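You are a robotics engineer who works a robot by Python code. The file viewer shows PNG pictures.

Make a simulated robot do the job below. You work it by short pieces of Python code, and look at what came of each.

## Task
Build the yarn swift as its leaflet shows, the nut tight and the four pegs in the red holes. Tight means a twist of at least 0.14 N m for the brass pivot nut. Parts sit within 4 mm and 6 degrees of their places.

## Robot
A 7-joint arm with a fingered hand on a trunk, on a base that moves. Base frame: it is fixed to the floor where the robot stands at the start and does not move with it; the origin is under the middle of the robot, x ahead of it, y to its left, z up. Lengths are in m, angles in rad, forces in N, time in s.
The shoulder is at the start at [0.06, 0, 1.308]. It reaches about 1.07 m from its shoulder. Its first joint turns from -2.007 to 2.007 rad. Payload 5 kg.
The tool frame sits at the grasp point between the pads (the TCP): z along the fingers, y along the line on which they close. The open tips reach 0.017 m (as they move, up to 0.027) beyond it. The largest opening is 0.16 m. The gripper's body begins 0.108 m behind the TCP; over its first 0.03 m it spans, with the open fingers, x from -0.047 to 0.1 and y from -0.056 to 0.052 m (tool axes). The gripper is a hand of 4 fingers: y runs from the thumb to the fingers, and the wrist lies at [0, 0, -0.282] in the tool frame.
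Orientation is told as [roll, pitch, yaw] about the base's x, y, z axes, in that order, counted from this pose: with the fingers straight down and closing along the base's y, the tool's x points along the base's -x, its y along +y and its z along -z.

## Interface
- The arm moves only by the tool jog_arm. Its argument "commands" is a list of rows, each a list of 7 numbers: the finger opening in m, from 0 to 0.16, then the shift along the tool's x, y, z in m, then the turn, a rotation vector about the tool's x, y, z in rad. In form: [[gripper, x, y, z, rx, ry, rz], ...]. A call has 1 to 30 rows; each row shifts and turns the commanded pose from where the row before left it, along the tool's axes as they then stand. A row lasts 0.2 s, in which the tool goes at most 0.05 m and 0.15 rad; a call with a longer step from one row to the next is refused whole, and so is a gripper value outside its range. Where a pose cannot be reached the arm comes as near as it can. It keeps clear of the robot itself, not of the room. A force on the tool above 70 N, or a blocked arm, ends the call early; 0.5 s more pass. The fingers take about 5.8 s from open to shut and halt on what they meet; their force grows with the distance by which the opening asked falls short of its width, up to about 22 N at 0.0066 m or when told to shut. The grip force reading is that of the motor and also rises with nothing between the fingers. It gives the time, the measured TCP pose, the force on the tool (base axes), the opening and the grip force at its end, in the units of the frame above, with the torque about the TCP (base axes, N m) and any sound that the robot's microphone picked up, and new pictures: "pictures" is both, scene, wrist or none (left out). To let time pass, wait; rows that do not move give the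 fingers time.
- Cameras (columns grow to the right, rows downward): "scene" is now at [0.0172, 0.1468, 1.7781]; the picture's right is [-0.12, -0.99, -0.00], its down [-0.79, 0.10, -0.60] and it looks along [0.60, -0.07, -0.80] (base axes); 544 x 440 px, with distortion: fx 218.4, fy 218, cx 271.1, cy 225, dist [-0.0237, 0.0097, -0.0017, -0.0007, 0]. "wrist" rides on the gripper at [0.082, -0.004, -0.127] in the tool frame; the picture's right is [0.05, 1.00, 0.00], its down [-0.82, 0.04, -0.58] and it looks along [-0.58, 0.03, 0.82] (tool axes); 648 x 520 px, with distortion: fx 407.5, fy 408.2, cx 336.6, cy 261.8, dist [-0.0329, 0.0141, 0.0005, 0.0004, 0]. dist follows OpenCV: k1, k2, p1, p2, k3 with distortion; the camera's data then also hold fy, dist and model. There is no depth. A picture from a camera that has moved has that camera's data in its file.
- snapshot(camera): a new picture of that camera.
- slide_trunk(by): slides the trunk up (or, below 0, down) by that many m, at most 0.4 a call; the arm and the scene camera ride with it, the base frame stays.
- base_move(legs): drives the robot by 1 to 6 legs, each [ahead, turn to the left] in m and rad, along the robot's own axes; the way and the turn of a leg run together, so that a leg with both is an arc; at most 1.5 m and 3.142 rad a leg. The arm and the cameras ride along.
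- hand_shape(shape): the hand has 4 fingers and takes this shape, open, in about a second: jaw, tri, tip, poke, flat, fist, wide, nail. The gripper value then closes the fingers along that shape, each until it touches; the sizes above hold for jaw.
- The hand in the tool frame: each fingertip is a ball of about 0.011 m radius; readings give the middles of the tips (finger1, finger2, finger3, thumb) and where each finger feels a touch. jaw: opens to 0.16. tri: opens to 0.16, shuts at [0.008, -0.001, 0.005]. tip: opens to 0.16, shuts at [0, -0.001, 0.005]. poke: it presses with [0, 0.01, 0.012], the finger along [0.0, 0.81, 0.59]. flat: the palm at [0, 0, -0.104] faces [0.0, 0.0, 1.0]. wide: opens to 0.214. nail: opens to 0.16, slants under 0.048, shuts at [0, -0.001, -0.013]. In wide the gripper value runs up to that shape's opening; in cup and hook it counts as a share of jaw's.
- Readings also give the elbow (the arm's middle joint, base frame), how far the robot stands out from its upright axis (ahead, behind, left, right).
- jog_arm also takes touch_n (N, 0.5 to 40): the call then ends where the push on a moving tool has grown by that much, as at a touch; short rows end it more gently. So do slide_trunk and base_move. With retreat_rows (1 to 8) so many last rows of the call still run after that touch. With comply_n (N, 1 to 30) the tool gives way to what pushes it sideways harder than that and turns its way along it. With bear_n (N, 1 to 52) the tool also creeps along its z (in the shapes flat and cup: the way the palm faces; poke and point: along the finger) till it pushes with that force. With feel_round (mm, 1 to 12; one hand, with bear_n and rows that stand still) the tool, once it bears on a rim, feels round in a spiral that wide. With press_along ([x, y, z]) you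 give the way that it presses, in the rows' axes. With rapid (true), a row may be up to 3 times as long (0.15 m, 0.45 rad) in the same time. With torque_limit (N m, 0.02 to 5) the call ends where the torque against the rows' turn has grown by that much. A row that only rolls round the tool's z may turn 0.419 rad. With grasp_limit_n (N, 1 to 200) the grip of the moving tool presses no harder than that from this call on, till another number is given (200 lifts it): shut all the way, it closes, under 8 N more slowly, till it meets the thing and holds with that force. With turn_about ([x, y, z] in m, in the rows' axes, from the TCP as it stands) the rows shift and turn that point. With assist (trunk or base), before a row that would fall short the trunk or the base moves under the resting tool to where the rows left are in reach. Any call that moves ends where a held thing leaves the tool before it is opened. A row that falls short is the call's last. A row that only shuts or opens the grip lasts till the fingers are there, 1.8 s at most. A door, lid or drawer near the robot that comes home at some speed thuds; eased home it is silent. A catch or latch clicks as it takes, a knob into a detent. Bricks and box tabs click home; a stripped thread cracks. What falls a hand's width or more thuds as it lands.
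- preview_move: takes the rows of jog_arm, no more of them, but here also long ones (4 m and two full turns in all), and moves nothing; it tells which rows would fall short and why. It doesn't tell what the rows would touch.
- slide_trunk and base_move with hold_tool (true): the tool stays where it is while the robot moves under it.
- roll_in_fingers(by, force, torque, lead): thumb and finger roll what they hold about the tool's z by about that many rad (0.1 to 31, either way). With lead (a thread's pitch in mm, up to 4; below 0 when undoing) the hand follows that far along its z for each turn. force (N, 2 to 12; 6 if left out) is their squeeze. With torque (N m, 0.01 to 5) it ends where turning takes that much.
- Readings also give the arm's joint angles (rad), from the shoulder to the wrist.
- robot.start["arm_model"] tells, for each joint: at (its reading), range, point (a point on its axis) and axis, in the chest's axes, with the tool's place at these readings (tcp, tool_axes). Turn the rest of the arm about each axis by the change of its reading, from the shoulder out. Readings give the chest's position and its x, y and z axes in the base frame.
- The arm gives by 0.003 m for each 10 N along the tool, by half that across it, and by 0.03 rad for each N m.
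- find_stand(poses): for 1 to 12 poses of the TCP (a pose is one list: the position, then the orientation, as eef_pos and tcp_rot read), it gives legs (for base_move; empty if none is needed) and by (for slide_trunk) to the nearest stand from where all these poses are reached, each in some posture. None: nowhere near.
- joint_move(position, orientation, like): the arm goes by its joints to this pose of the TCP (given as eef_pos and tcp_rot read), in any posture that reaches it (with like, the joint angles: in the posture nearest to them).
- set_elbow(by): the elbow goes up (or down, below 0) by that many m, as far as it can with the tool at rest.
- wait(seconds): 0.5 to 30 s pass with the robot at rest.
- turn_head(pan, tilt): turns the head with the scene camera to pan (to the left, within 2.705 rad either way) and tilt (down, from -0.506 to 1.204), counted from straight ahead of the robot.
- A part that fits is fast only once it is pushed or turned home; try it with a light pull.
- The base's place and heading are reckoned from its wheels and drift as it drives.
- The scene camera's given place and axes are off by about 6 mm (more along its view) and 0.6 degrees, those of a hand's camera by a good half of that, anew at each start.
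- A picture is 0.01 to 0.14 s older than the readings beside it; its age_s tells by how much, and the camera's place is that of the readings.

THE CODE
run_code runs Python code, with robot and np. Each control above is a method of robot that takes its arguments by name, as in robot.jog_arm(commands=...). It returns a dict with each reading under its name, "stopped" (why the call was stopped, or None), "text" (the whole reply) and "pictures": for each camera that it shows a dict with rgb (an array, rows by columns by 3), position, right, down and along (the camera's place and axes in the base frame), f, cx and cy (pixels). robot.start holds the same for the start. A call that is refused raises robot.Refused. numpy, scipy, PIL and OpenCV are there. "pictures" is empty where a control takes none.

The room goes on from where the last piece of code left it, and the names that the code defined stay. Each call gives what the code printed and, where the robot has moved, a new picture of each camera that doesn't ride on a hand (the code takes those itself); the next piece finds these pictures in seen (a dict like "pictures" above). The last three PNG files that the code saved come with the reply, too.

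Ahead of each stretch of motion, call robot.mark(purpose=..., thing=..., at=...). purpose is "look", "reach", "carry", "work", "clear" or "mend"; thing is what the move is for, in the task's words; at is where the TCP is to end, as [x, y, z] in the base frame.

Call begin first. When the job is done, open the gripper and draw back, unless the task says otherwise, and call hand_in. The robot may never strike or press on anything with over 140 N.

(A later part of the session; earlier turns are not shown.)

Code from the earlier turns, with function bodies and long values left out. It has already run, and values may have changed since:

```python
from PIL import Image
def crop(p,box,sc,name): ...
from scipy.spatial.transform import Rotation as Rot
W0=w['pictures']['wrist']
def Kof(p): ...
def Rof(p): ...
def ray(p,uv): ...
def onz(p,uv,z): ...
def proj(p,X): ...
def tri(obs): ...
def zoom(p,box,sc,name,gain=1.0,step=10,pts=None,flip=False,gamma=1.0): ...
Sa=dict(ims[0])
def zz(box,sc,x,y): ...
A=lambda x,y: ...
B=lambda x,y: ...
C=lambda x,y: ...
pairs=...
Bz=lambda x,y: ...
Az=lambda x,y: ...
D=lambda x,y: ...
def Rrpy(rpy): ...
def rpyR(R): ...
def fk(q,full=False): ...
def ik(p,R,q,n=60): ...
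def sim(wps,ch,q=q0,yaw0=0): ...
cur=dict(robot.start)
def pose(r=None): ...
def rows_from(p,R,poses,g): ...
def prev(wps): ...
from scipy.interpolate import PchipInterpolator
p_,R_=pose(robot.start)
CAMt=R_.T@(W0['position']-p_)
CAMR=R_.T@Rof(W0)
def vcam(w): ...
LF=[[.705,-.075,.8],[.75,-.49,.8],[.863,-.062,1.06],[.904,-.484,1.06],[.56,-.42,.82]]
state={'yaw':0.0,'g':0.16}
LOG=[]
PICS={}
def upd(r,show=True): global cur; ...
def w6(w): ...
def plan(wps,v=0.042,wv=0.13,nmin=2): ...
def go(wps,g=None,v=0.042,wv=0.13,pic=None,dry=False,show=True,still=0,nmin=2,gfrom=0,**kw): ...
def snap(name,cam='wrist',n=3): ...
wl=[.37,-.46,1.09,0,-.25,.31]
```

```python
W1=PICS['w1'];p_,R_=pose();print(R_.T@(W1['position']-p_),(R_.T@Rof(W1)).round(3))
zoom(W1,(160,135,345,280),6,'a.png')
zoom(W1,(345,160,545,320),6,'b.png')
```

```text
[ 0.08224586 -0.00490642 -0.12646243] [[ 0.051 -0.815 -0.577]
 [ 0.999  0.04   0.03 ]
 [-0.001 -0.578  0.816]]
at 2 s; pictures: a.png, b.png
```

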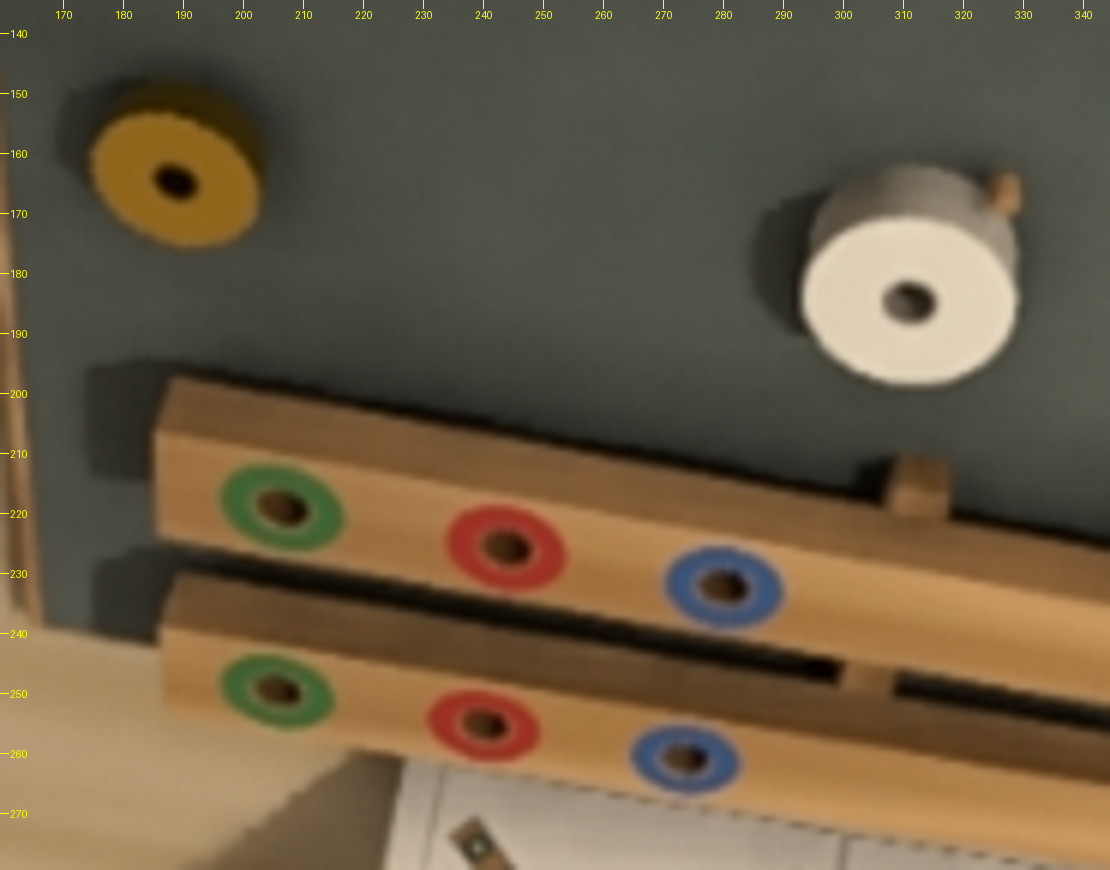

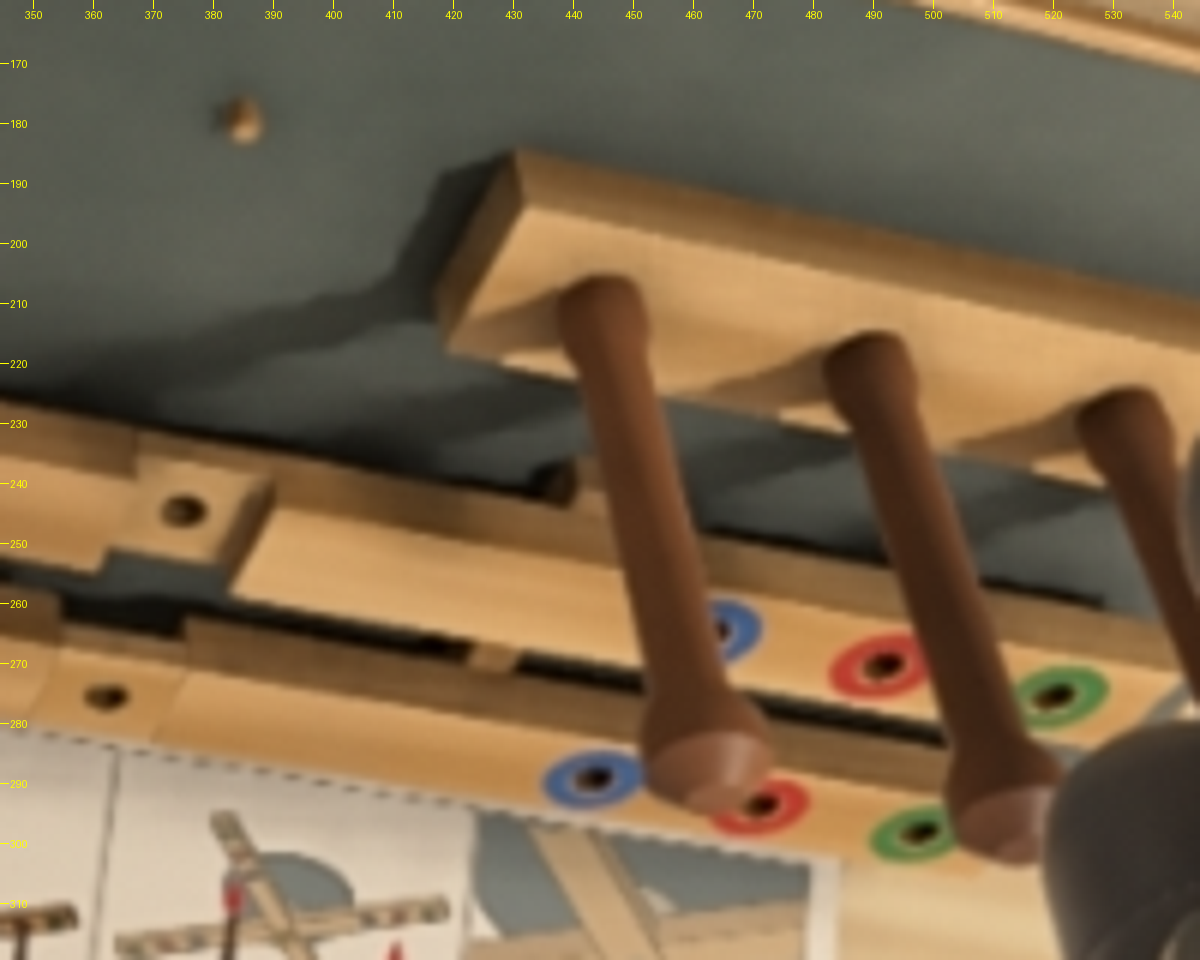

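```python
A1=lambda x,y:zz((160,135),6,x,y); B1=lambda x,y:zz((345,160),6,x,y)
W0['tcp']=pose(robot.start);PICS['w0']=W0
OBS={k:{'w0':v[0]} for k,v in pairs.items() if k not in('matc','peg1top')}
OBS['n_c']={'w0':B(238,554)};OBS['pin1']={'w0':A(853,302)};OBS['pin2']={'w0':B(179,297)}
for k,uv in {'nut':A1(175,181),'spacer':A1(909,302),'n_g':A1(282,508),'n_r':A1(507,548),'n_b':A1(724,587),'f_g':A1(277,691),'f_r':A1(484,725),'f_b':A1(685,759),'n_c':B1(184,511),'f_c':B1(107,697),'f_b2':B1(594,779),'rackc':B1(525,207),'pin1':A1(1006,206),'pin2':B1(245,133)}.items(): OBS[k]['w1']=uv
def triall(keys=None):
    out={}
    for k,o in OBS.items():
        if len(o)>1 and (keys is None or k in keys):
            X,e=tri([(PICS[n],uv) for n,uv in o.items()]);out[k]=X;print(k,X.round(4),[x.tolist() for x in e])
    return out
XX=triall()
robot.mark(purpose='reach',thing='white spacer',at=[.372,-.458,.96])
upd(robot.slide_trunk(by=-0.13));snap('w2');snap('s2','scene');
p_,R_=pose();print(R_.T@(PICS['w2']['position']-p_))
```

```text
nut [ 0.5834 -0.5568  0.8194] [[-0.4, -0.0], [0.6, 0.2]]
spacer [ 0.5606 -0.4212  0.8203] [[-0.1, -0.0], [0.1, 0.1]]
n_g [ 0.6502 -0.5265  0.8301] [[-0.3, -0.0], [0.4, 0.1]]
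n_r [ 0.6441 -0.4811  0.8307] [[-0.2, -0.1], [0.3, 0.1]]
n_b [ 0.6387 -0.436   0.8308] [[-0.1, -0.0], [0.2, 0.1]]
f_g [ 0.7085 -0.5204  0.8295] [[-0.3, -0.0], [0.4, 0.1]]
f_r [ 0.7036 -0.4749  0.8289] [[-0.2, -0.1], [0.3, 0.1]]
f_b [ 0.6975 -0.43    0.8296] [[-0.0, -0.0], [0.0, 0.0]]
f_b2 [ 0.6652 -0.1808  0.8317] [[0.2, 0.2], [-0.2, -0.2]]
f_c [ 0.6811 -0.3045  0.8306] [[0.1, 0.1], [-0.1, -0.1]]
rackc [ 0.5195 -0.286   0.8231] [[0.1, 0.1], [-0.1, -0.1]]
n_c [ 0.622  -0.3117  0.8238] [[0.2, 0.1], [-0.2, -0.2]]
pin1 [ 0.5407 -0.4096  0.8084] [[0.5, 0.2], [-0.6, -0.4]]
pin2 [ 0.5311 -0.34    0.8115] [[0.2, 0.1], [-0.2, -0.1]]
time: 4.5
eef_pos: [0.3716, -0.4584, 0.9609]
tcp_rot: [0.001, -0.25, 0.314]
ft_force: [-0.3, 0.3, -0.7]
moment: [0.05, -0.04, 0.0]
opening: 0.16
grasp_force: 0.1
shape: jaw
fingertips: [[0.0304, 0.0906, 0.0053], [-0.0004, 0.0898, 0.0056], [-0.0299, 0.0909, 0.006], [0.0, -0.0923, 0.0042]]
joint angles: [0.866, 0.567, -0.295, 1.817, 0.311, 0.963, 2.63]
elbow: [0.203, -0.1889, 1.485]
chest position: [0.0005, -0.0007, 1.1785]
[ 0.08296174 -0.00393362 -0.12707953]
at 4 s; pictures: scene, w2.png, s2.png
```

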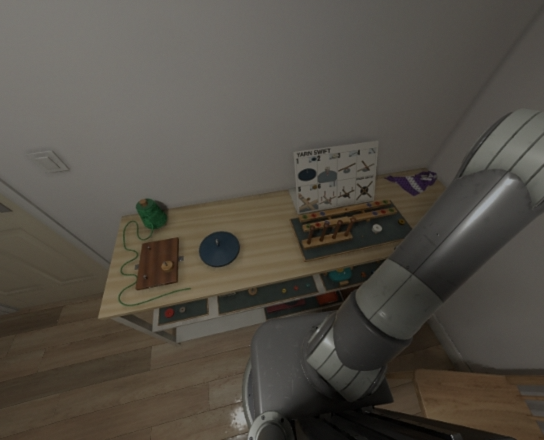

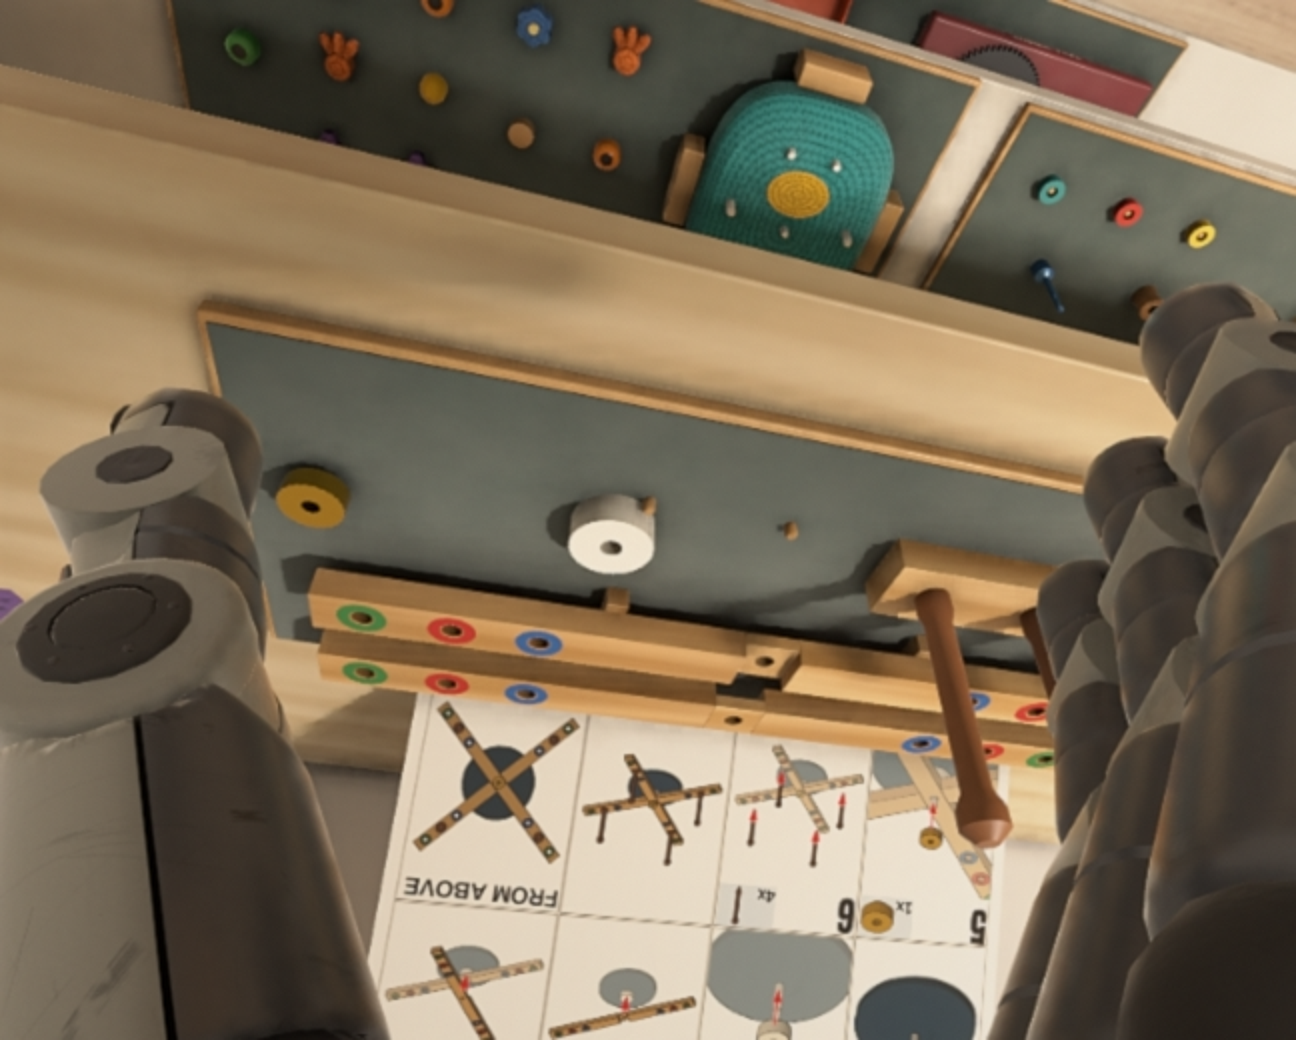

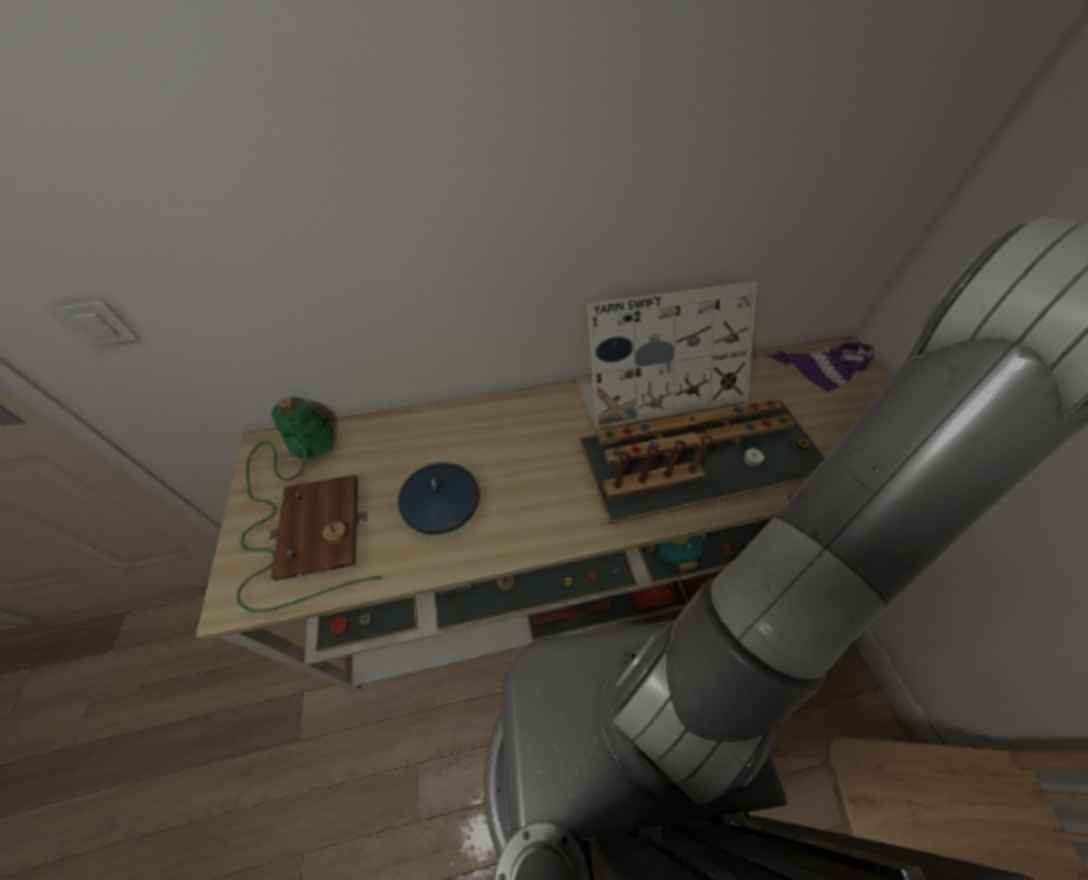

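```python
wp=[[.50,-.44,.925,0,-.06,1.7],[.5606,-.4212,.865,0,0,2.45]]
go(wp,g=0.064,dry=True)
robot.mark(purpose='reach',thing='white spacer',at=wp[-1][:3])
go(wp,g=0.064,pic='w3')
p_,R_=pose();print(R_.T@(PICS['w3']['position']-p_))
zoom(PICS['w2'],(130,220,410,380),4,'a.png')
```

```text
19 every row is in reach
fingertips at the last pose, as now bent (base frame): [[0.526, -0.511, 0.859], [0.503, -0.491, 0.859], [0.48, -0.472, 0.859], [0.619, -0.352, 0.861]]
time: 8.6
eef_pos: [0.5611, -0.4218, 0.8637]
tcp_rot: [-0.002, -0.001, 2.449]
ft_force: [-0.6, -0.4, 0.7]
moment: [0.0, -0.01, 0.04]
opening: 0.0637
grasp_force: 0.0
shape: jaw
fingertips: [[0.0306, 0.042, 0.0059], [0.0, 0.0417, 0.0062], [-0.0299, 0.0425, 0.0061], [-0.0001, -0.0443, 0.0047]]
joint angles: [0.752, 0.934, 0.08, 1.36, -0.351, 0.995, 1.351]
elbow: [0.304, -0.2257, 1.3788]
joints allow a turn about the tool's z of: [2.793, -4.712]
chest position: [0.0005, -0.0006, 1.1781]
[ 0.08090041 -0.00329603 -0.12807463]
at 9 s; pictures: scene, w3.png, a.png
```

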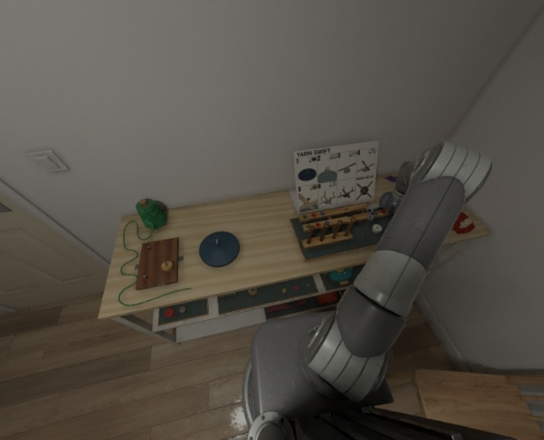

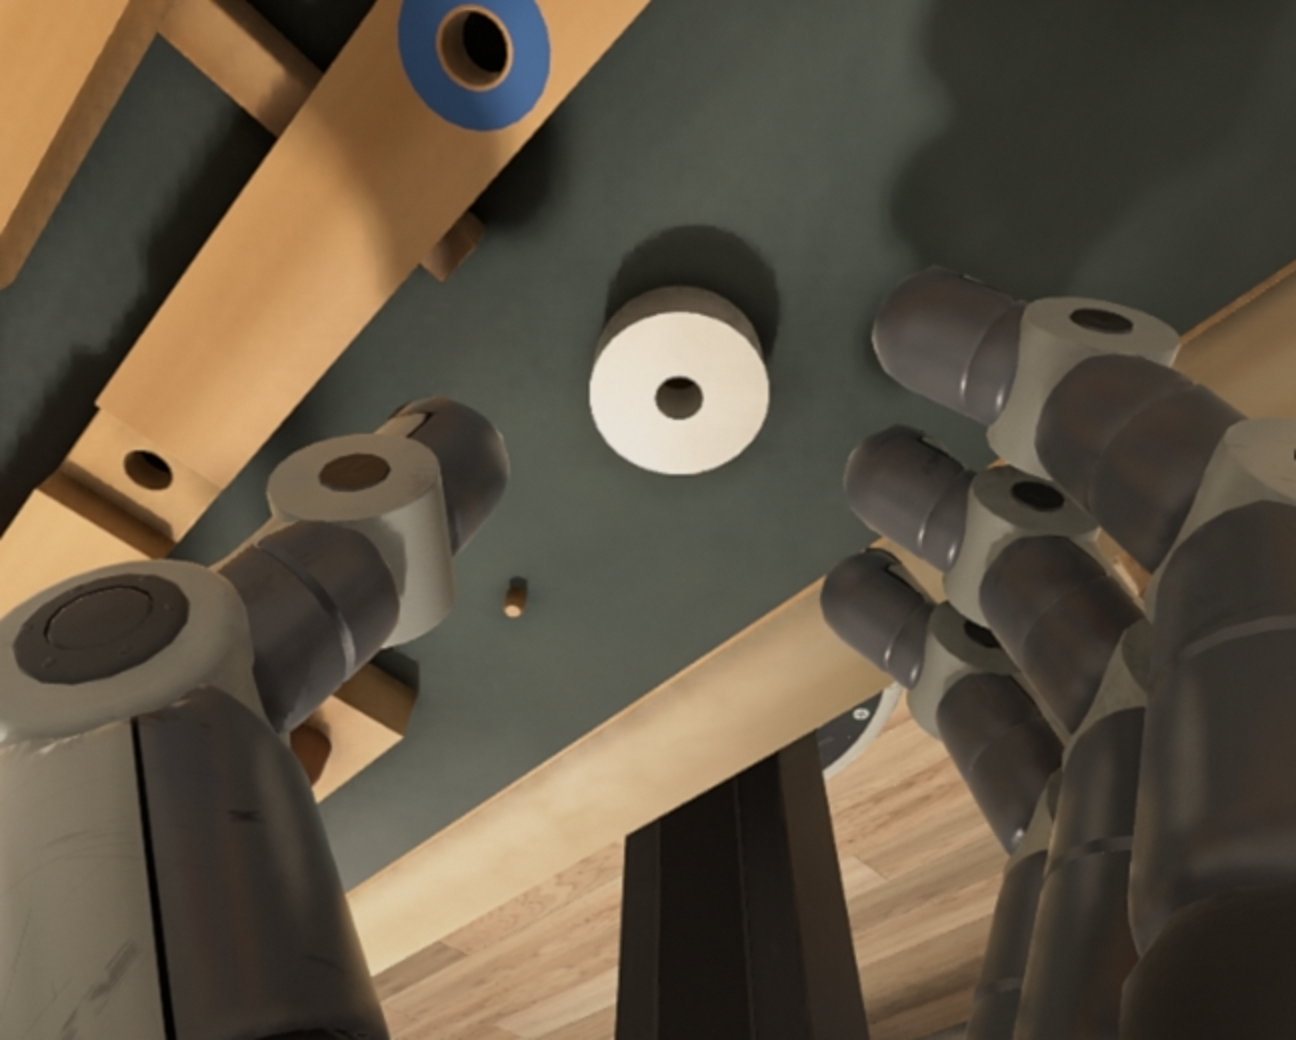

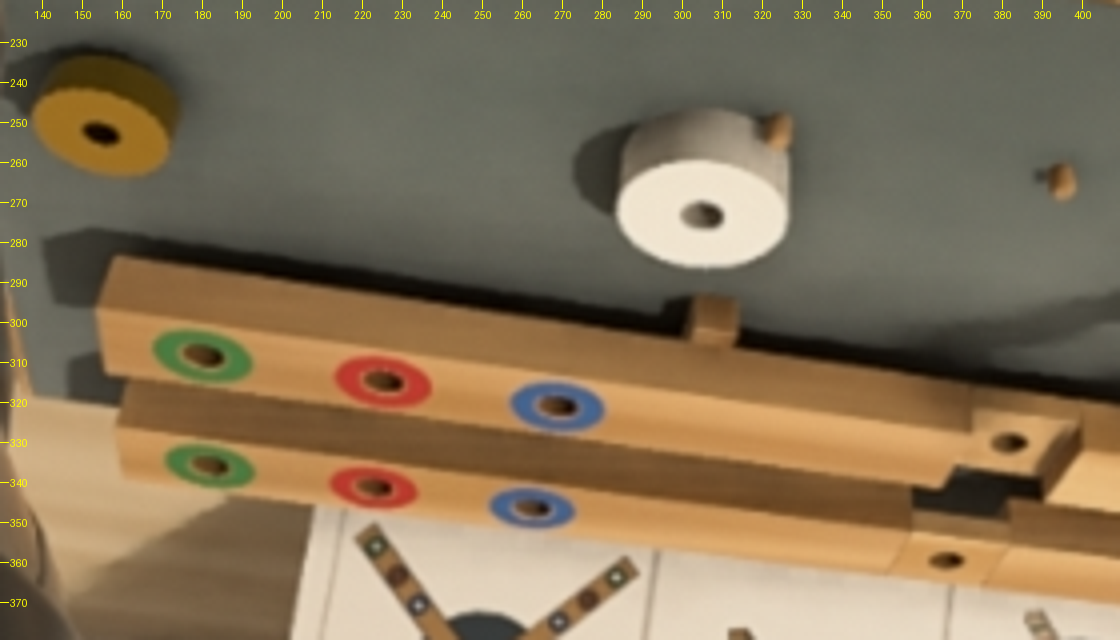

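```python
from scipy.optimize import least_squares
A2=lambda x,y:zz((130,220),4,x,y); F2=lambda x,y:zz((0,0),2,x,y)
for k,uv in {'nut':A2(101,133),'spacer':A2(702,215),'n_g':A2(203,356),'n_r':A2(383,381),'n_b':A2(557,406),'f_g':A2(210,466),'f_r':A2(373,487),'f_b':A2(532,508),'n_c':A2(1009,443),'f_c':A2(946,560),'pin1':A2(778,143),'pin2':A2(1063,193)}.items(): OBS[k]['w2']=uv
for k,uv in {'spacer':F2(679,397),'n_b':F2(474.5,48.5),'n_c':F2(148.5,470),'pin2':F2(513,609.5)}.items(): OBS[k]['w3']=uv
CAMt=np.array([.082,-.004,-.127])
CAL=np.zeros(6)
def ccam(c,cal=None,dn=np.zeros(6)):
    cal=CAL if cal is None else cal
    Rc=Rof(c);Rt=Rc@CAMR.T
    M=Rot.from_rotvec(dn[3:]).as_matrix()@Rt@Rot.from_rotvec(cal[3:]).as_matrix()@CAMR
    o=dict(c);o.update(position=np.array(c['position'])+Rt@cal[:3]+dn[:3],right=M[:,0],down=M[:,1],along=M[:,2]);return o
def tcam(c,cal=None):
    cal=CAL if cal is None else cal
    M=Rot.from_rotvec(cal[3:]).as_matrix()@CAMR
    o=dict(c);o.update(position=CAMt+cal[:3],right=M[:,0],down=M[:,1],along=M[:,2]);return o
CAMR=Rot.from_matrix([PICS[n]['tcp'][1].T@Rof(PICS[n]) for n in('w0','w1','w2','w3')]).mean().as_matrix()
def BA(sp=0.0004,sr=0.0008,extra=None,show=True):
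    keys=[k for k in OBS if len(OBS[k])>1];names=sorted({n for k in keys for n in OBS[k]})
    X0=np.array([tri([(PICS[n],uv) for n,uv in OBS[k].items()])[0] for k in keys])
    def res(x):
        cal=x[:6];dn=x[6:6+6*len(names)].reshape(-1,6);X=x[6+6*len(names):].reshape(-1,3)
        r=[cal[:3]/0.002,cal[3:]/0.004,(dn[:,:3]/sp).ravel(),(dn[:,3:]/sr).ravel()]
        for n,d in zip(names,dn):
            idx=[i for i,k in enumerate(keys) if n in OBS[k]]
            r.append(((proj(ccam(PICS[n],cal,d),X[idx])-np.array([OBS[keys[i]][n] for i in idx]))/0.3).ravel())
        if extra: r.append(extra(cal,dict(zip(keys,X))))
        return np.concatenate(r)
    s=least_squares(res,np.r_[np.zeros(6+6*len(names)),X0.ravel()],x_scale=0.001)
    sd=np.sqrt(np.diag(np.linalg.inv(s.jac.T@s.jac)))
    print('cost',round(2*s.cost,1),len(s.fun)-len(s.x),'cal',(s.x[:6]*1000).round(1),'sd',(sd[:6]*1000).round(1))
    X=s.x[6+6*len(names):].reshape(-1,3)
    if show:
        for n,d in zip(names,s.x[6:6+6*len(names)].reshape(-1,6)):print(n,(d*1000).round(1))
        for k,x,e in zip(keys,X,sd[6+6*len(names):].reshape(-1,3)):print(k,x.round(4),(e*1000).round(1))
    return s.x[:6],dict(zip(keys,X))
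CAL,XX=BA()
def ballpts(c,P,r=0.011,n=40):
    d=np.array(P)-c['position'];L=np.linalg.norm(d);d/=L;a=np.cross(d,[0,1,0]);a/=np.linalg.norm(a);b=np.cross(d,a)
    t=np.linspace(0,2*np.pi,n,endpoint=False);rr=r/np.sqrt(1-(r/L)**2)
    return proj(c,np.array(P)+rr*(np.outer(np.cos(t),a)+np.outer(np.sin(t),b)))
def circ(P,r,n=36):
    t=np.linspace(0,2*np.pi,n,endpoint=False);return np.array(P)+r*np.c_[np.cos(t),np.sin(t),0*t]
c=tcam(PICS['w3']);cw=ccam(PICS['w3'])
pts=np.vstack([ballpts(c,t) for t in c['tips']]+[proj(cw,circ(XX['spacer'],.02)),proj(cw,circ(XX['spacer']-[0,0,.018],.02)),proj(cw,circ(XX['spacer'],.005,16))])
zoom(cw,(180,110,520,350),4,'a.png',pts=pts,gain=1.3)
```

```text
cost 34.0 46 cal [ 0.4 -1.6  0.3 -3.3 -7.8 -1.3] sd [0.9 0.8 1.8 2.4 1.8 2.2]
w0 [-0.1  0.1 -0.   0.1  0.3 -0.1]
w1 [-0.1  0.1 -0.2 -0.1  0.3  0.6]
w2 [ 0.2 -0.2  0.2 -0.  -0.7 -0.1]
w3 [ 0.   0.  -0.   0.   0.2 -0.5]
nut [ 0.5814 -0.5554  0.8257] [1.7 0.7 2.8]
spacer [ 0.5588 -0.4213  0.8266] [0.7 0.5 2.3]
n_g [ 0.6453 -0.5251  0.8385] [2.  0.7 2.8]
n_r [ 0.6401 -0.4805  0.8384] [2.  0.7 2.7]
n_b [ 0.6349 -0.4358  0.8386] [0.9 0.6 2.4]
f_g [ 0.7018 -0.5189  0.8388] [2.5 0.8 2.8]
f_r [ 0.6969 -0.4744  0.8385] [2.4 0.8 2.8]
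f_b [ 0.6914 -0.4299  0.8389] [2.3 0.8 2.7]
f_b2 [ 0.6621 -0.1829  0.8396] [2.4 1.6 2.7]
f_c [ 0.6778 -0.3056  0.8382] [2.  1.1 2.5]
rackc [ 0.5188 -0.287   0.8289] [1.3 0.9 2.6]
n_c [ 0.62   -0.3121  0.8308] [0.8 0.7 2.3]
pin1 [ 0.5388 -0.4096  0.8161] [1.3 0.6 2.6]
pin2 [ 0.5297 -0.3409  0.8178] [0.6 0.5 2.2]
at 9 s; pictures: a.png
```

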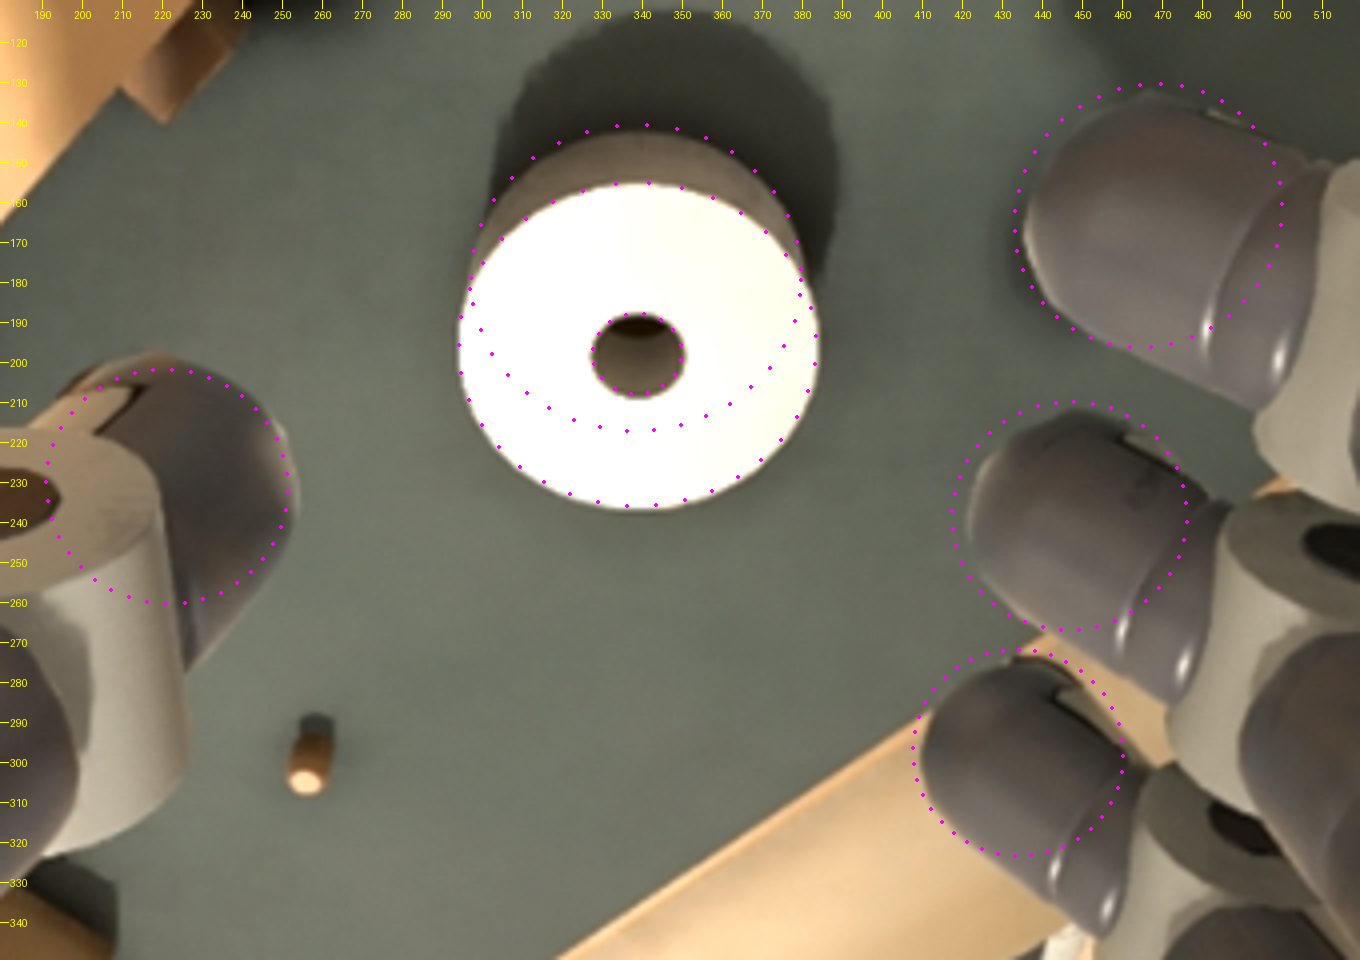

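```python
from scipy.ndimage import map_coordinates, gaussian_filter
def edges(img,pts,nrm,w=5,sig=0.6):
    a=gaussian_filter(img.astype(float),(sig,sig,0));s=np.arange(-w,w+.01,.1);out=[];st=[]
    for p,n in zip(pts,nrm):
        xy=p+np.outer(s,n);v=np.array([map_coordinates(a[:,:,k],[xy[:,1],xy[:,0]],order=1,mode='nearest') for k in range(3)])
        g=np.linalg.norm(v[:,10:]-v[:,:-10],axis=0);i=g.argmax()
        lo=max(0,i-12);hi=min(len(g),i+13);gg=np.maximum(g[lo:hi]-0.5*g[i],0);out.append(p+n*(s[5:-5][lo:hi]@gg/gg.sum()));st.append(g[i])
    return np.array(out),np.array(st)
RB=[.010,.010,.010,.012]
TIPE=[]
for n in('w1','w2','w3'):
    c=tcam(PICS[n])
    for i,t in enumerate(c['tips']):
        P=ballpts(c,t,RB[i],60);m=P.mean(0);N=(P-m)/np.linalg.norm(P-m,axis=1)[:,None]
        a=np.degrees(np.arctan2(-N[:,1],N[:,0]*(1 if i==3 else -1)));sel=(a>-15)&(a<80)
        E,st=edges(c['rgb'],P[sel],N[sel],4);TIPE.append((n,i,E[st>12]))
        print(n,i,(((E-P[sel])*N[sel]).sum(1))[np.argsort(a[sel])].round(1))
def tipres(cal,X=None):
    r=[]
    for n,i,E in TIPE:
        if len(E)<4: continue
        c=tcam(PICS[n],cal)
        for e in E:
            o,d=ray(c,e);r.append((np.linalg.norm(np.cross(c['tips'][i]-o,d))-RB[i])/(0.0005*np.sqrt(len(E)/2)))
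    return np.array(r)
CAL,XX=BA(extra=tipres)
```

```text
w1 0 [0.2 0.3 0.8 0.7 0.8 0.8 1.2 1.2 1.4 1.4 1.6 1.7 1.8 1.9 1.7 2. ]
w1 1 [-1.7 -1.7 -1.6 -1.3 -1.1 -3.  -2.1 -1.3 -0.8 -0.8 -0.5 -0.3 -0.1  0.
  0.2  0.6  0.8]
w1 2 [ 0.8  0.5 -0.1 -0.7 -0.5 -0.3 -0.1 -0.3 -0.8 -0.3 -0.3 -0.4 -0.6 -0.6
 -0.5 -0.5 -1.1]
w1 3 [ 2.4  2.1  1.8  1.3  1.1  1.1  1.3  1.1  1.1  0.6  0.7  0.3  0.2  0.1
 -0.2 -0.1]
w2 0 [-0.  -0.2 -0.2  1.5  2.1  2.1  2.2  2.1  2.   3.2  3.3 -0.4  0.1  0.1
 -0.2  0.1]
w2 1 [-2.3 -2.5 -2.7 -2.5 -2.5 -2.9 -2.7 -2.  -1.4 -1.  -0.6 -0.4 -0.1  0.1
  0.5  0.9  1. ]
w2 2 [ 1.7  1.6  3.1  0.1 -0.1  0.1  0.1 -0.  -0.7 -1.4 -2.2 -2.  -1.5 -1.3
 -1.2 -1.  -1. ]
w2 3 [ 3.3  1.7  1.3  0.4  0.  -0.2 -0.5 -0.3 -1.  -1.1 -0.8 -0.8 -0.6 -0.1
 -0.  -0.1]
w3 0 [ 0.7  0.9  0.6 -0.  -0.1 -0.4  3.1 -2.6 -2.2 -1.8 -2.  -2.  -1.9 -1.8
 -1.9 -0.4]
w3 1 [-2.6 -2.5 -2.9 -1.  -1.2 -1.2 -1.4 -1.  -1.  -1.1 -3.2 -2.6 -1.8 -1.9
 -1.9 -1.8]
w3 2 [ 0.7  0.6  0.3 -0.2 -0.4 -0.6 -1.  -1.3 -1.5 -1.6 -1.8 -1.7 -1.6 -1.7
 -1.8 -1.7]
w3 3 [-0.7 -1.4 -1.8 -2.6 -0.1 -0.4 -0.1 -2.1 -2.  -1.6 -1.3 -1.3 -1.3 -1.2
 -1.1 -0.9]
cost 55.8 216 cal [ 0.6 -1.7  0.4 -3.9 -7.2 -0.2] sd [0.4 0.4 0.3 1.9 1.7 1.5]
w0 [-0.1  0.2  0.   0.2  0.3  0.2]
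w1 [-0.1  0.  -0.2 -0.1  0.1  0.5]
w2 [ 0.2 -0.1  0.2  0.  -0.7 -0. ]
w3 [-0.  -0.1 -0.1 -0.   0.3 -0.4]
nut [ 0.5813 -0.5557  0.8251] [1.6 0.5 1.6]
spacer [ 0.5589 -0.4214  0.8261] [0.4 0.4 0.7]
n_g [ 0.6453 -0.5254  0.8378] [1.9 0.6 1.7]
n_r [ 0.6402 -0.4807  0.8378] [1.9 0.6 1.6]
n_b [ 0.6351 -0.436   0.838 ] [0.5 0.5 1. ]
f_g [ 0.7019 -0.5192  0.8381] [2.3 0.6 1.8]
f_r [ 0.697  -0.4746  0.8379] [2.3 0.6 1.8]
f_b [ 0.6915 -0.4301  0.8383] [2.2 0.7 1.7]
f_b2 [ 0.6624 -0.183   0.8393] [2.3 1.5 1.7]
f_c [ 0.678  -0.3057  0.8377] [1.9 1.  1.4]
rackc [ 0.5189 -0.287   0.8286] [1.2 0.9 1.3]
n_c [ 0.6202 -0.3122  0.8303] [0.5 0.7 0.8]
pin1 [ 0.5388 -0.4097  0.8156] [1.2 0.6 1.4]
pin2 [ 0.5298 -0.3409  0.8173] [0.4 0.5 0.7]
at 9 s; pictures: none, as the robot has not moved
```

```python
def campose(c):
    Rt=Rof(c)@CAMR.T;return np.array(c['position'])-Rt@CAMt,Rt
def usecam(name,wt=1.0):
    p,R=campose(PICS[name]);p0,R0_=pose()
    cur['eef_pos']=list(wt*p+(1-wt)*p0);cur['tcp_rot']=list(rpyR(Rot.from_matrix([R,R0_]).mean([wt+1e-6,1-wt+1e-6]).as_matrix()))
    y=cur['tcp_rot'][2]; state['yaw']=y+2*np.pi*np.round((state['yaw']-y)/(2*np.pi))
    print('cam tcp',p.round(4),rpyR(R).round(4))
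usecam('w3')
tg=[.5589,-.4214,.8283,2.45]
robot.mark(purpose='reach',thing='white spacer',at=tg[:3])
r=go([tg],g=0.05,v=0.012,touch_n=4)
if not r['stopped']:
    r=upd(robot.jog_arm(commands=[[0.036,0,0,0,0,0,0]]*2,grasp_limit_n=10));state['g']=0.036
snap('w4');usecam('w4')
```

```text
cam tcp [ 0.5598 -0.4218  0.8647] [-1.5000e-03 -4.0000e-04  2.4496e+00]
time: 10.5
eef_pos: [0.5592, -0.4236, 0.8278]
tcp_rot: [0.0, 0.001, 2.449]
ft_force: [0.4, 0.2, 0.4]
moment: [-0.04, 0.05, 0.06]
opening: 0.0506
grasp_force: 0.1
shape: jaw
fingertips: [[0.0298, 0.0342, 0.0057], [0.0004, 0.0349, 0.0052], [-0.0306, 0.0351, 0.0059], [-0.0003, -0.037, 0.0035]]
touch: [[0.0313, 0.0355, 0.0185], [0.0011, 0.0351, 0.019], [-0.0306, 0.035, 0.0193], -]
joint angles: [0.749, 0.993, 0.073, 1.351, -0.332, 0.934, 1.367]
elbow: [0.3155, -0.234, 1.3562]
joints allow a turn about the tool's z of: [2.618, -4.712]
chest position: [0.0004, -0.0006, 1.1781]
time: 12.0
eef_pos: [0.5593, -0.4231, 0.8275]
tcp_rot: [0.001, -0.001, 2.449]
ft_force: [-0.3, 0.2, 3.3]
mean force: [0.09, 0.39, 1.76]
moment: [-0.07, 0.07, 0.0]
opening: 0.0361
grasp_force: 3.6
shape: jaw
fingertips: [[0.0295, 0.0259, 0.0056], [0.0003, 0.0289, 0.0056], [-0.0299, 0.0257, 0.006], [0.0012, -0.0293, 0.0034]]
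touch: [-, [0.0019, 0.0246, 0.0117], -, [0.0007, -0.0177, 0.004]]
joint angles: [0.747, 0.993, 0.072, 1.353, -0.332, 0.934, 1.368]
elbow: [0.3187, -0.2336, 1.3537]
joints allow a turn about the tool's z of: [2.618, -4.712]
chest position: [0.0003, -0.0005, 1.1781]
cam tcp [ 0.5601 -0.4216  0.8286] [-2.0000e-04  6.0000e-04  2.4485e+00]
at 12 s; pictures: scene, w4.png
```

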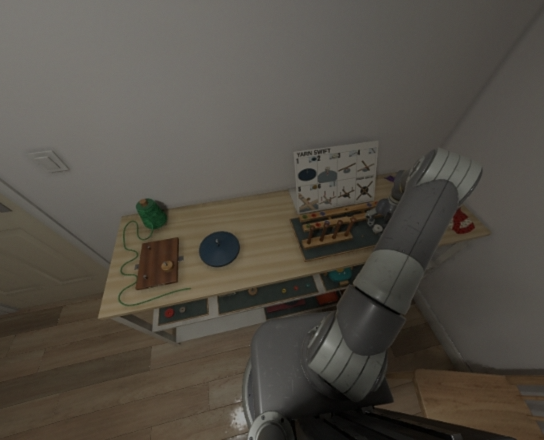

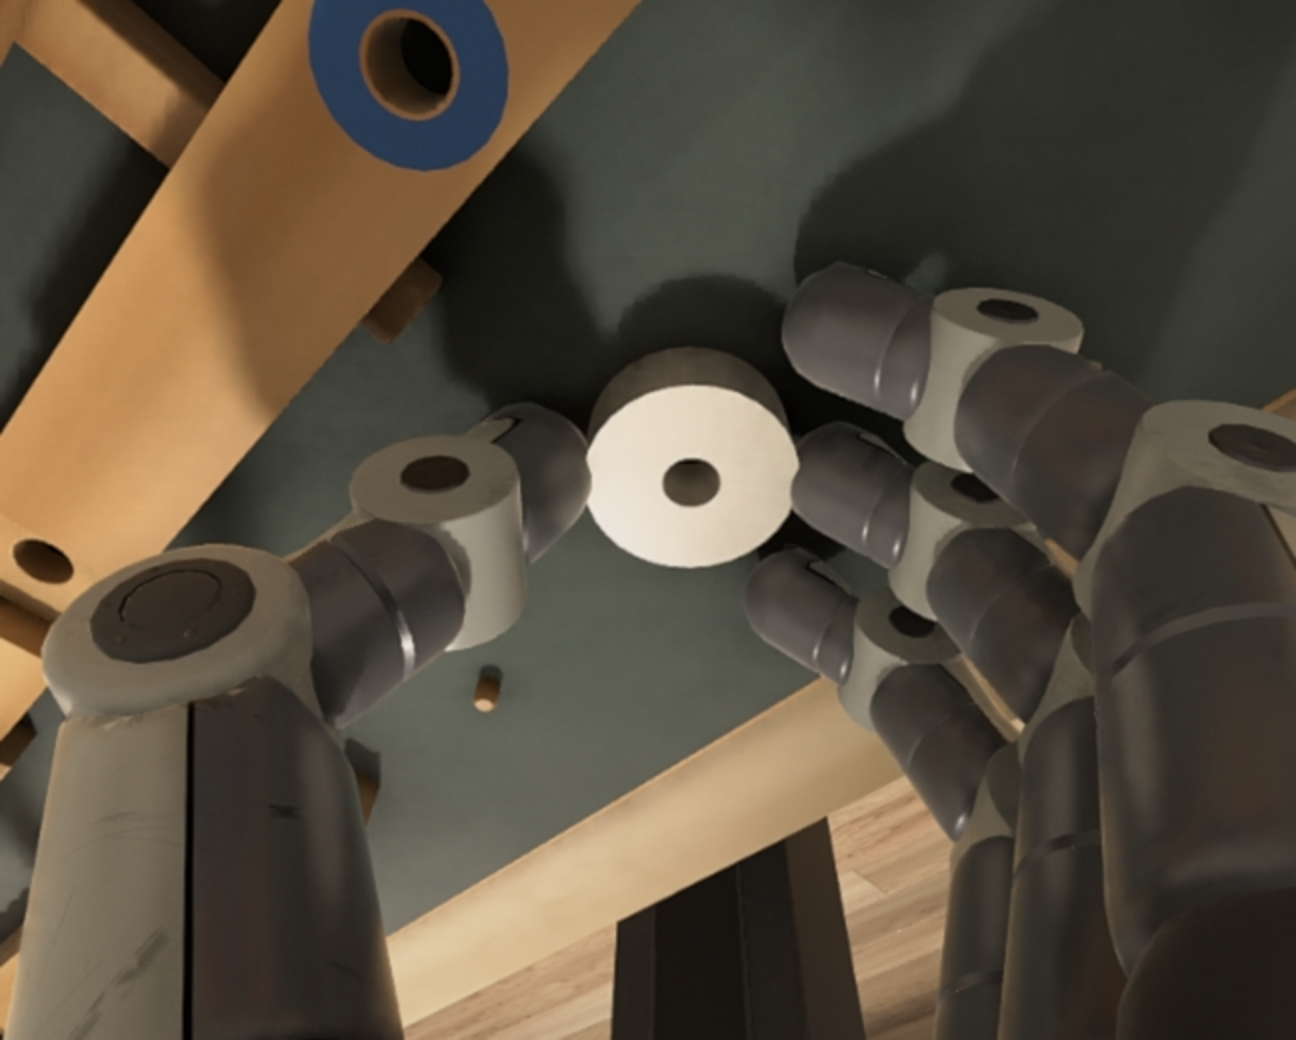

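```python
for k,uv in {'n_b':F2(410,65),'n_c':F2(43,561),'pin2':F2(484,703)}.items(): OBS[k]['w4']=uv
post=np.array([.553,.319,.875])
for w_ in ([.60,.22,.965,2.45],[.61,.235,.96,2.45],[.62,.24,.96,2.45],[.55,.32,.95,2.45],[.545,.326,.93,2.45]):
    print(w_,proj(vcam(w_),[post,post-[0,0,.055]]).round(0).tolist())
wp=[[.560,-.4216,.87,2.45],[.565,-.405,.96,2.45],[.575,-.31,1.0,2.45],[.595,-.02,1.0,2.45],[.62,.24,.96,2.45]]
Q=go(wp,g=0.033,dry=True);print(Q[:,:3].round(3))
```

```text
[0.6, 0.22, 0.965, 2.45] [[262.0, 292.0], [272.0, 248.0]]
[0.61, 0.235, 0.96, 2.45] [[287.0, 295.0], [294.0, 250.0]]
[0.62, 0.24, 0.96, 2.45] [[302.0, 301.0], [307.0, 255.0]]
[0.55, 0.32, 0.95, 2.45] [[334.0, 161.0], [335.0, 128.0]]
[0.545, 0.326, 0.93, 2.45] [[338.0, 161.0], [338.0, 125.0]]
21 every row is in reach
fingertips at the last pose, as now bent (base frame): [[0.627, 0.201, 0.953], [0.601, 0.217, 0.953], [0.58, 0.239, 0.953], [0.639, 0.262, 0.956]]
[[ 0.56  -0.422  0.845]
 [ 0.56  -0.421  0.879]
 [ 0.562 -0.417  0.92 ]
 [ 0.565 -0.405  0.96 ]
 [ 0.569 -0.372  0.984]
 [ 0.573 -0.333  0.997]
 [ 0.577 -0.292  1.   ]
 [ 0.58  -0.25   1.   ]
 [ 0.582 -0.208  1.   ]
 [ 0.585 -0.167  1.   ]
 [ 0.588 -0.125  1.   ]
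 [ 0.59  -0.083  1.   ]
 [ 0.593 -0.042  1.   ]
 [ 0.597 -0.     1.   ]
 [ 0.6    0.041  0.997]
 [ 0.604  0.082  0.992]
 [ 0.608  0.123  0.985]
 [ 0.612  0.164  0.977]
 [ 0.616  0.202  0.969]
 [ 0.619  0.227  0.963]
 [ 0.62   0.24   0.96 ]]
at 12 s; pictures: scene
```

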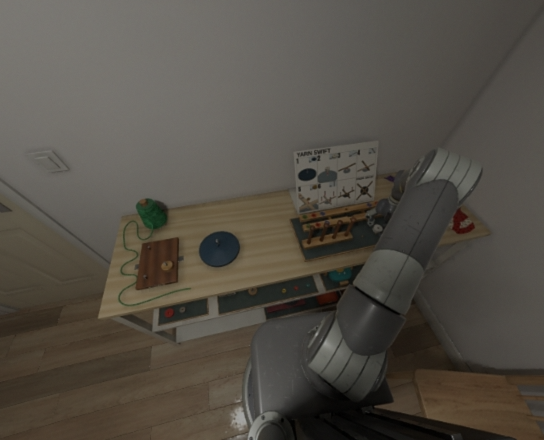

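```python
wp=[[.560,-.4216,.87,2.45],[.565,-.405,.96,2.45],[.575,-.31,1.0,2.45],[.595,-.08,.995,2.45],[.622,.215,.935,2.45]]
print(proj(vcam(wp[-1]),[post,post-[0,0,.055]]).round(0).tolist())
robot.mark(purpose='carry',thing='white spacer to the post of the base',at=wp[-1][:3])
go(wp,g=0.033,grasp_limit_n=8,pic='w5');usecam('w5')
```

```text
[[272.0, 345.0], [281.0, 292.0]]
time: 16.7
eef_pos: [0.6224, 0.2164, 0.9323]
tcp_rot: [0.001, 0.0, 2.448]
ft_force: [0.3, 1.0, -0.5]
moment: [-0.02, 0.0, 0.01]
opening: 0.0349
grasp_force: 6.6
shape: jaw
fingertips: [[0.0298, 0.0253, 0.0051], [0.0003, 0.0289, 0.0056], [-0.0294, 0.025, 0.0055], [-0.0002, -0.0287, 0.0039]]
touch: [-, [0.0008, 0.022, 0.0056], -, [-0.0002, -0.0176, 0.0044]]
joint angles: [-0.222, 0.719, 0.201, 1.588, -0.442, 0.998, 2.489]
elbow: [0.3346, 0.0719, 1.4438]
joints allow a turn about the tool's z of: [1.92, -5.76]
chest position: [0.0004, 0.0005, 1.1764]
cam tcp [0.6219 0.215  0.9312] [1.4000e-03 1.1000e-03 2.4484e+00]
at 17 s; pictures: scene, w5.png
```

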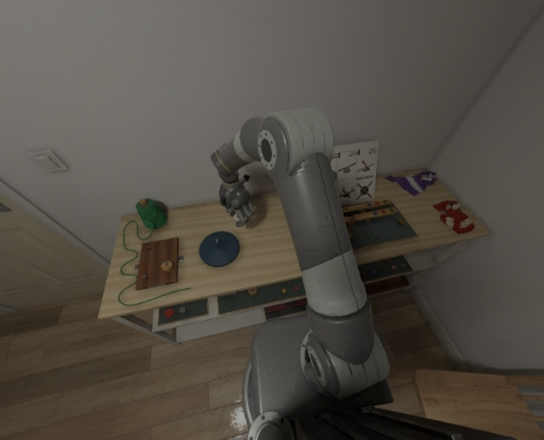

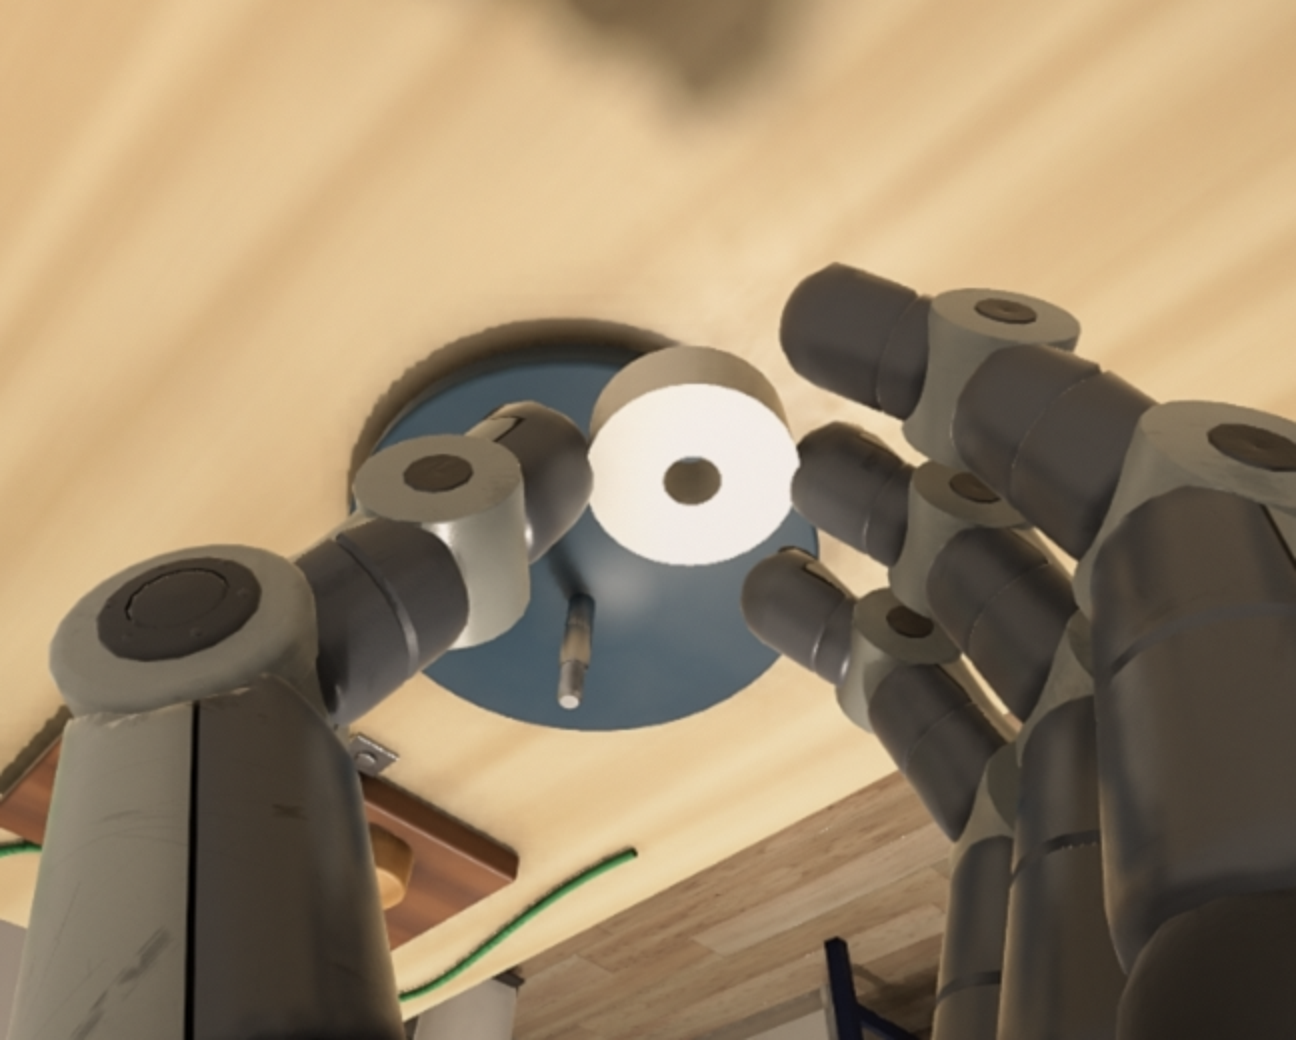

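```python
zoom(PICS['w5'],(255,285,320,365),12,'a.png',gain=1.4)
zoom(PICS['s2'],(195,225,245,270),18,'b.png',gain=2,step=5)
c=ccam(PICS['w5'])
for z in (.865,.87,.875,.88,.885): print(z,onz(c,F2(569,701),z).round(4))
for z in (.82,.825,.83): print(z,onz(c,F2(581,605),z).round(4))
print(tri([(c,F2(569,701)),(Sa,D(436,322))]))
```

```text
0.865 [0.5393 0.3229 0.865 ]
0.87 [0.5432 0.3188 0.87  ]
0.875 [0.547  0.3148 0.875 ]
0.88 [0.5509 0.3107 0.88  ]
0.885 [0.5548 0.3067 0.885 ]
0.82 [0.5424 0.3198 0.82  ]
0.825 [0.5455 0.3166 0.825 ]
0.83 [0.5486 0.3134 0.83  ]
(array([0.54866802, 0.31363586, 0.87703772]), [array([-0.6,  0.3]), array([0.1, 0. ])])
at 17 s; pictures: a.png, b.png
```

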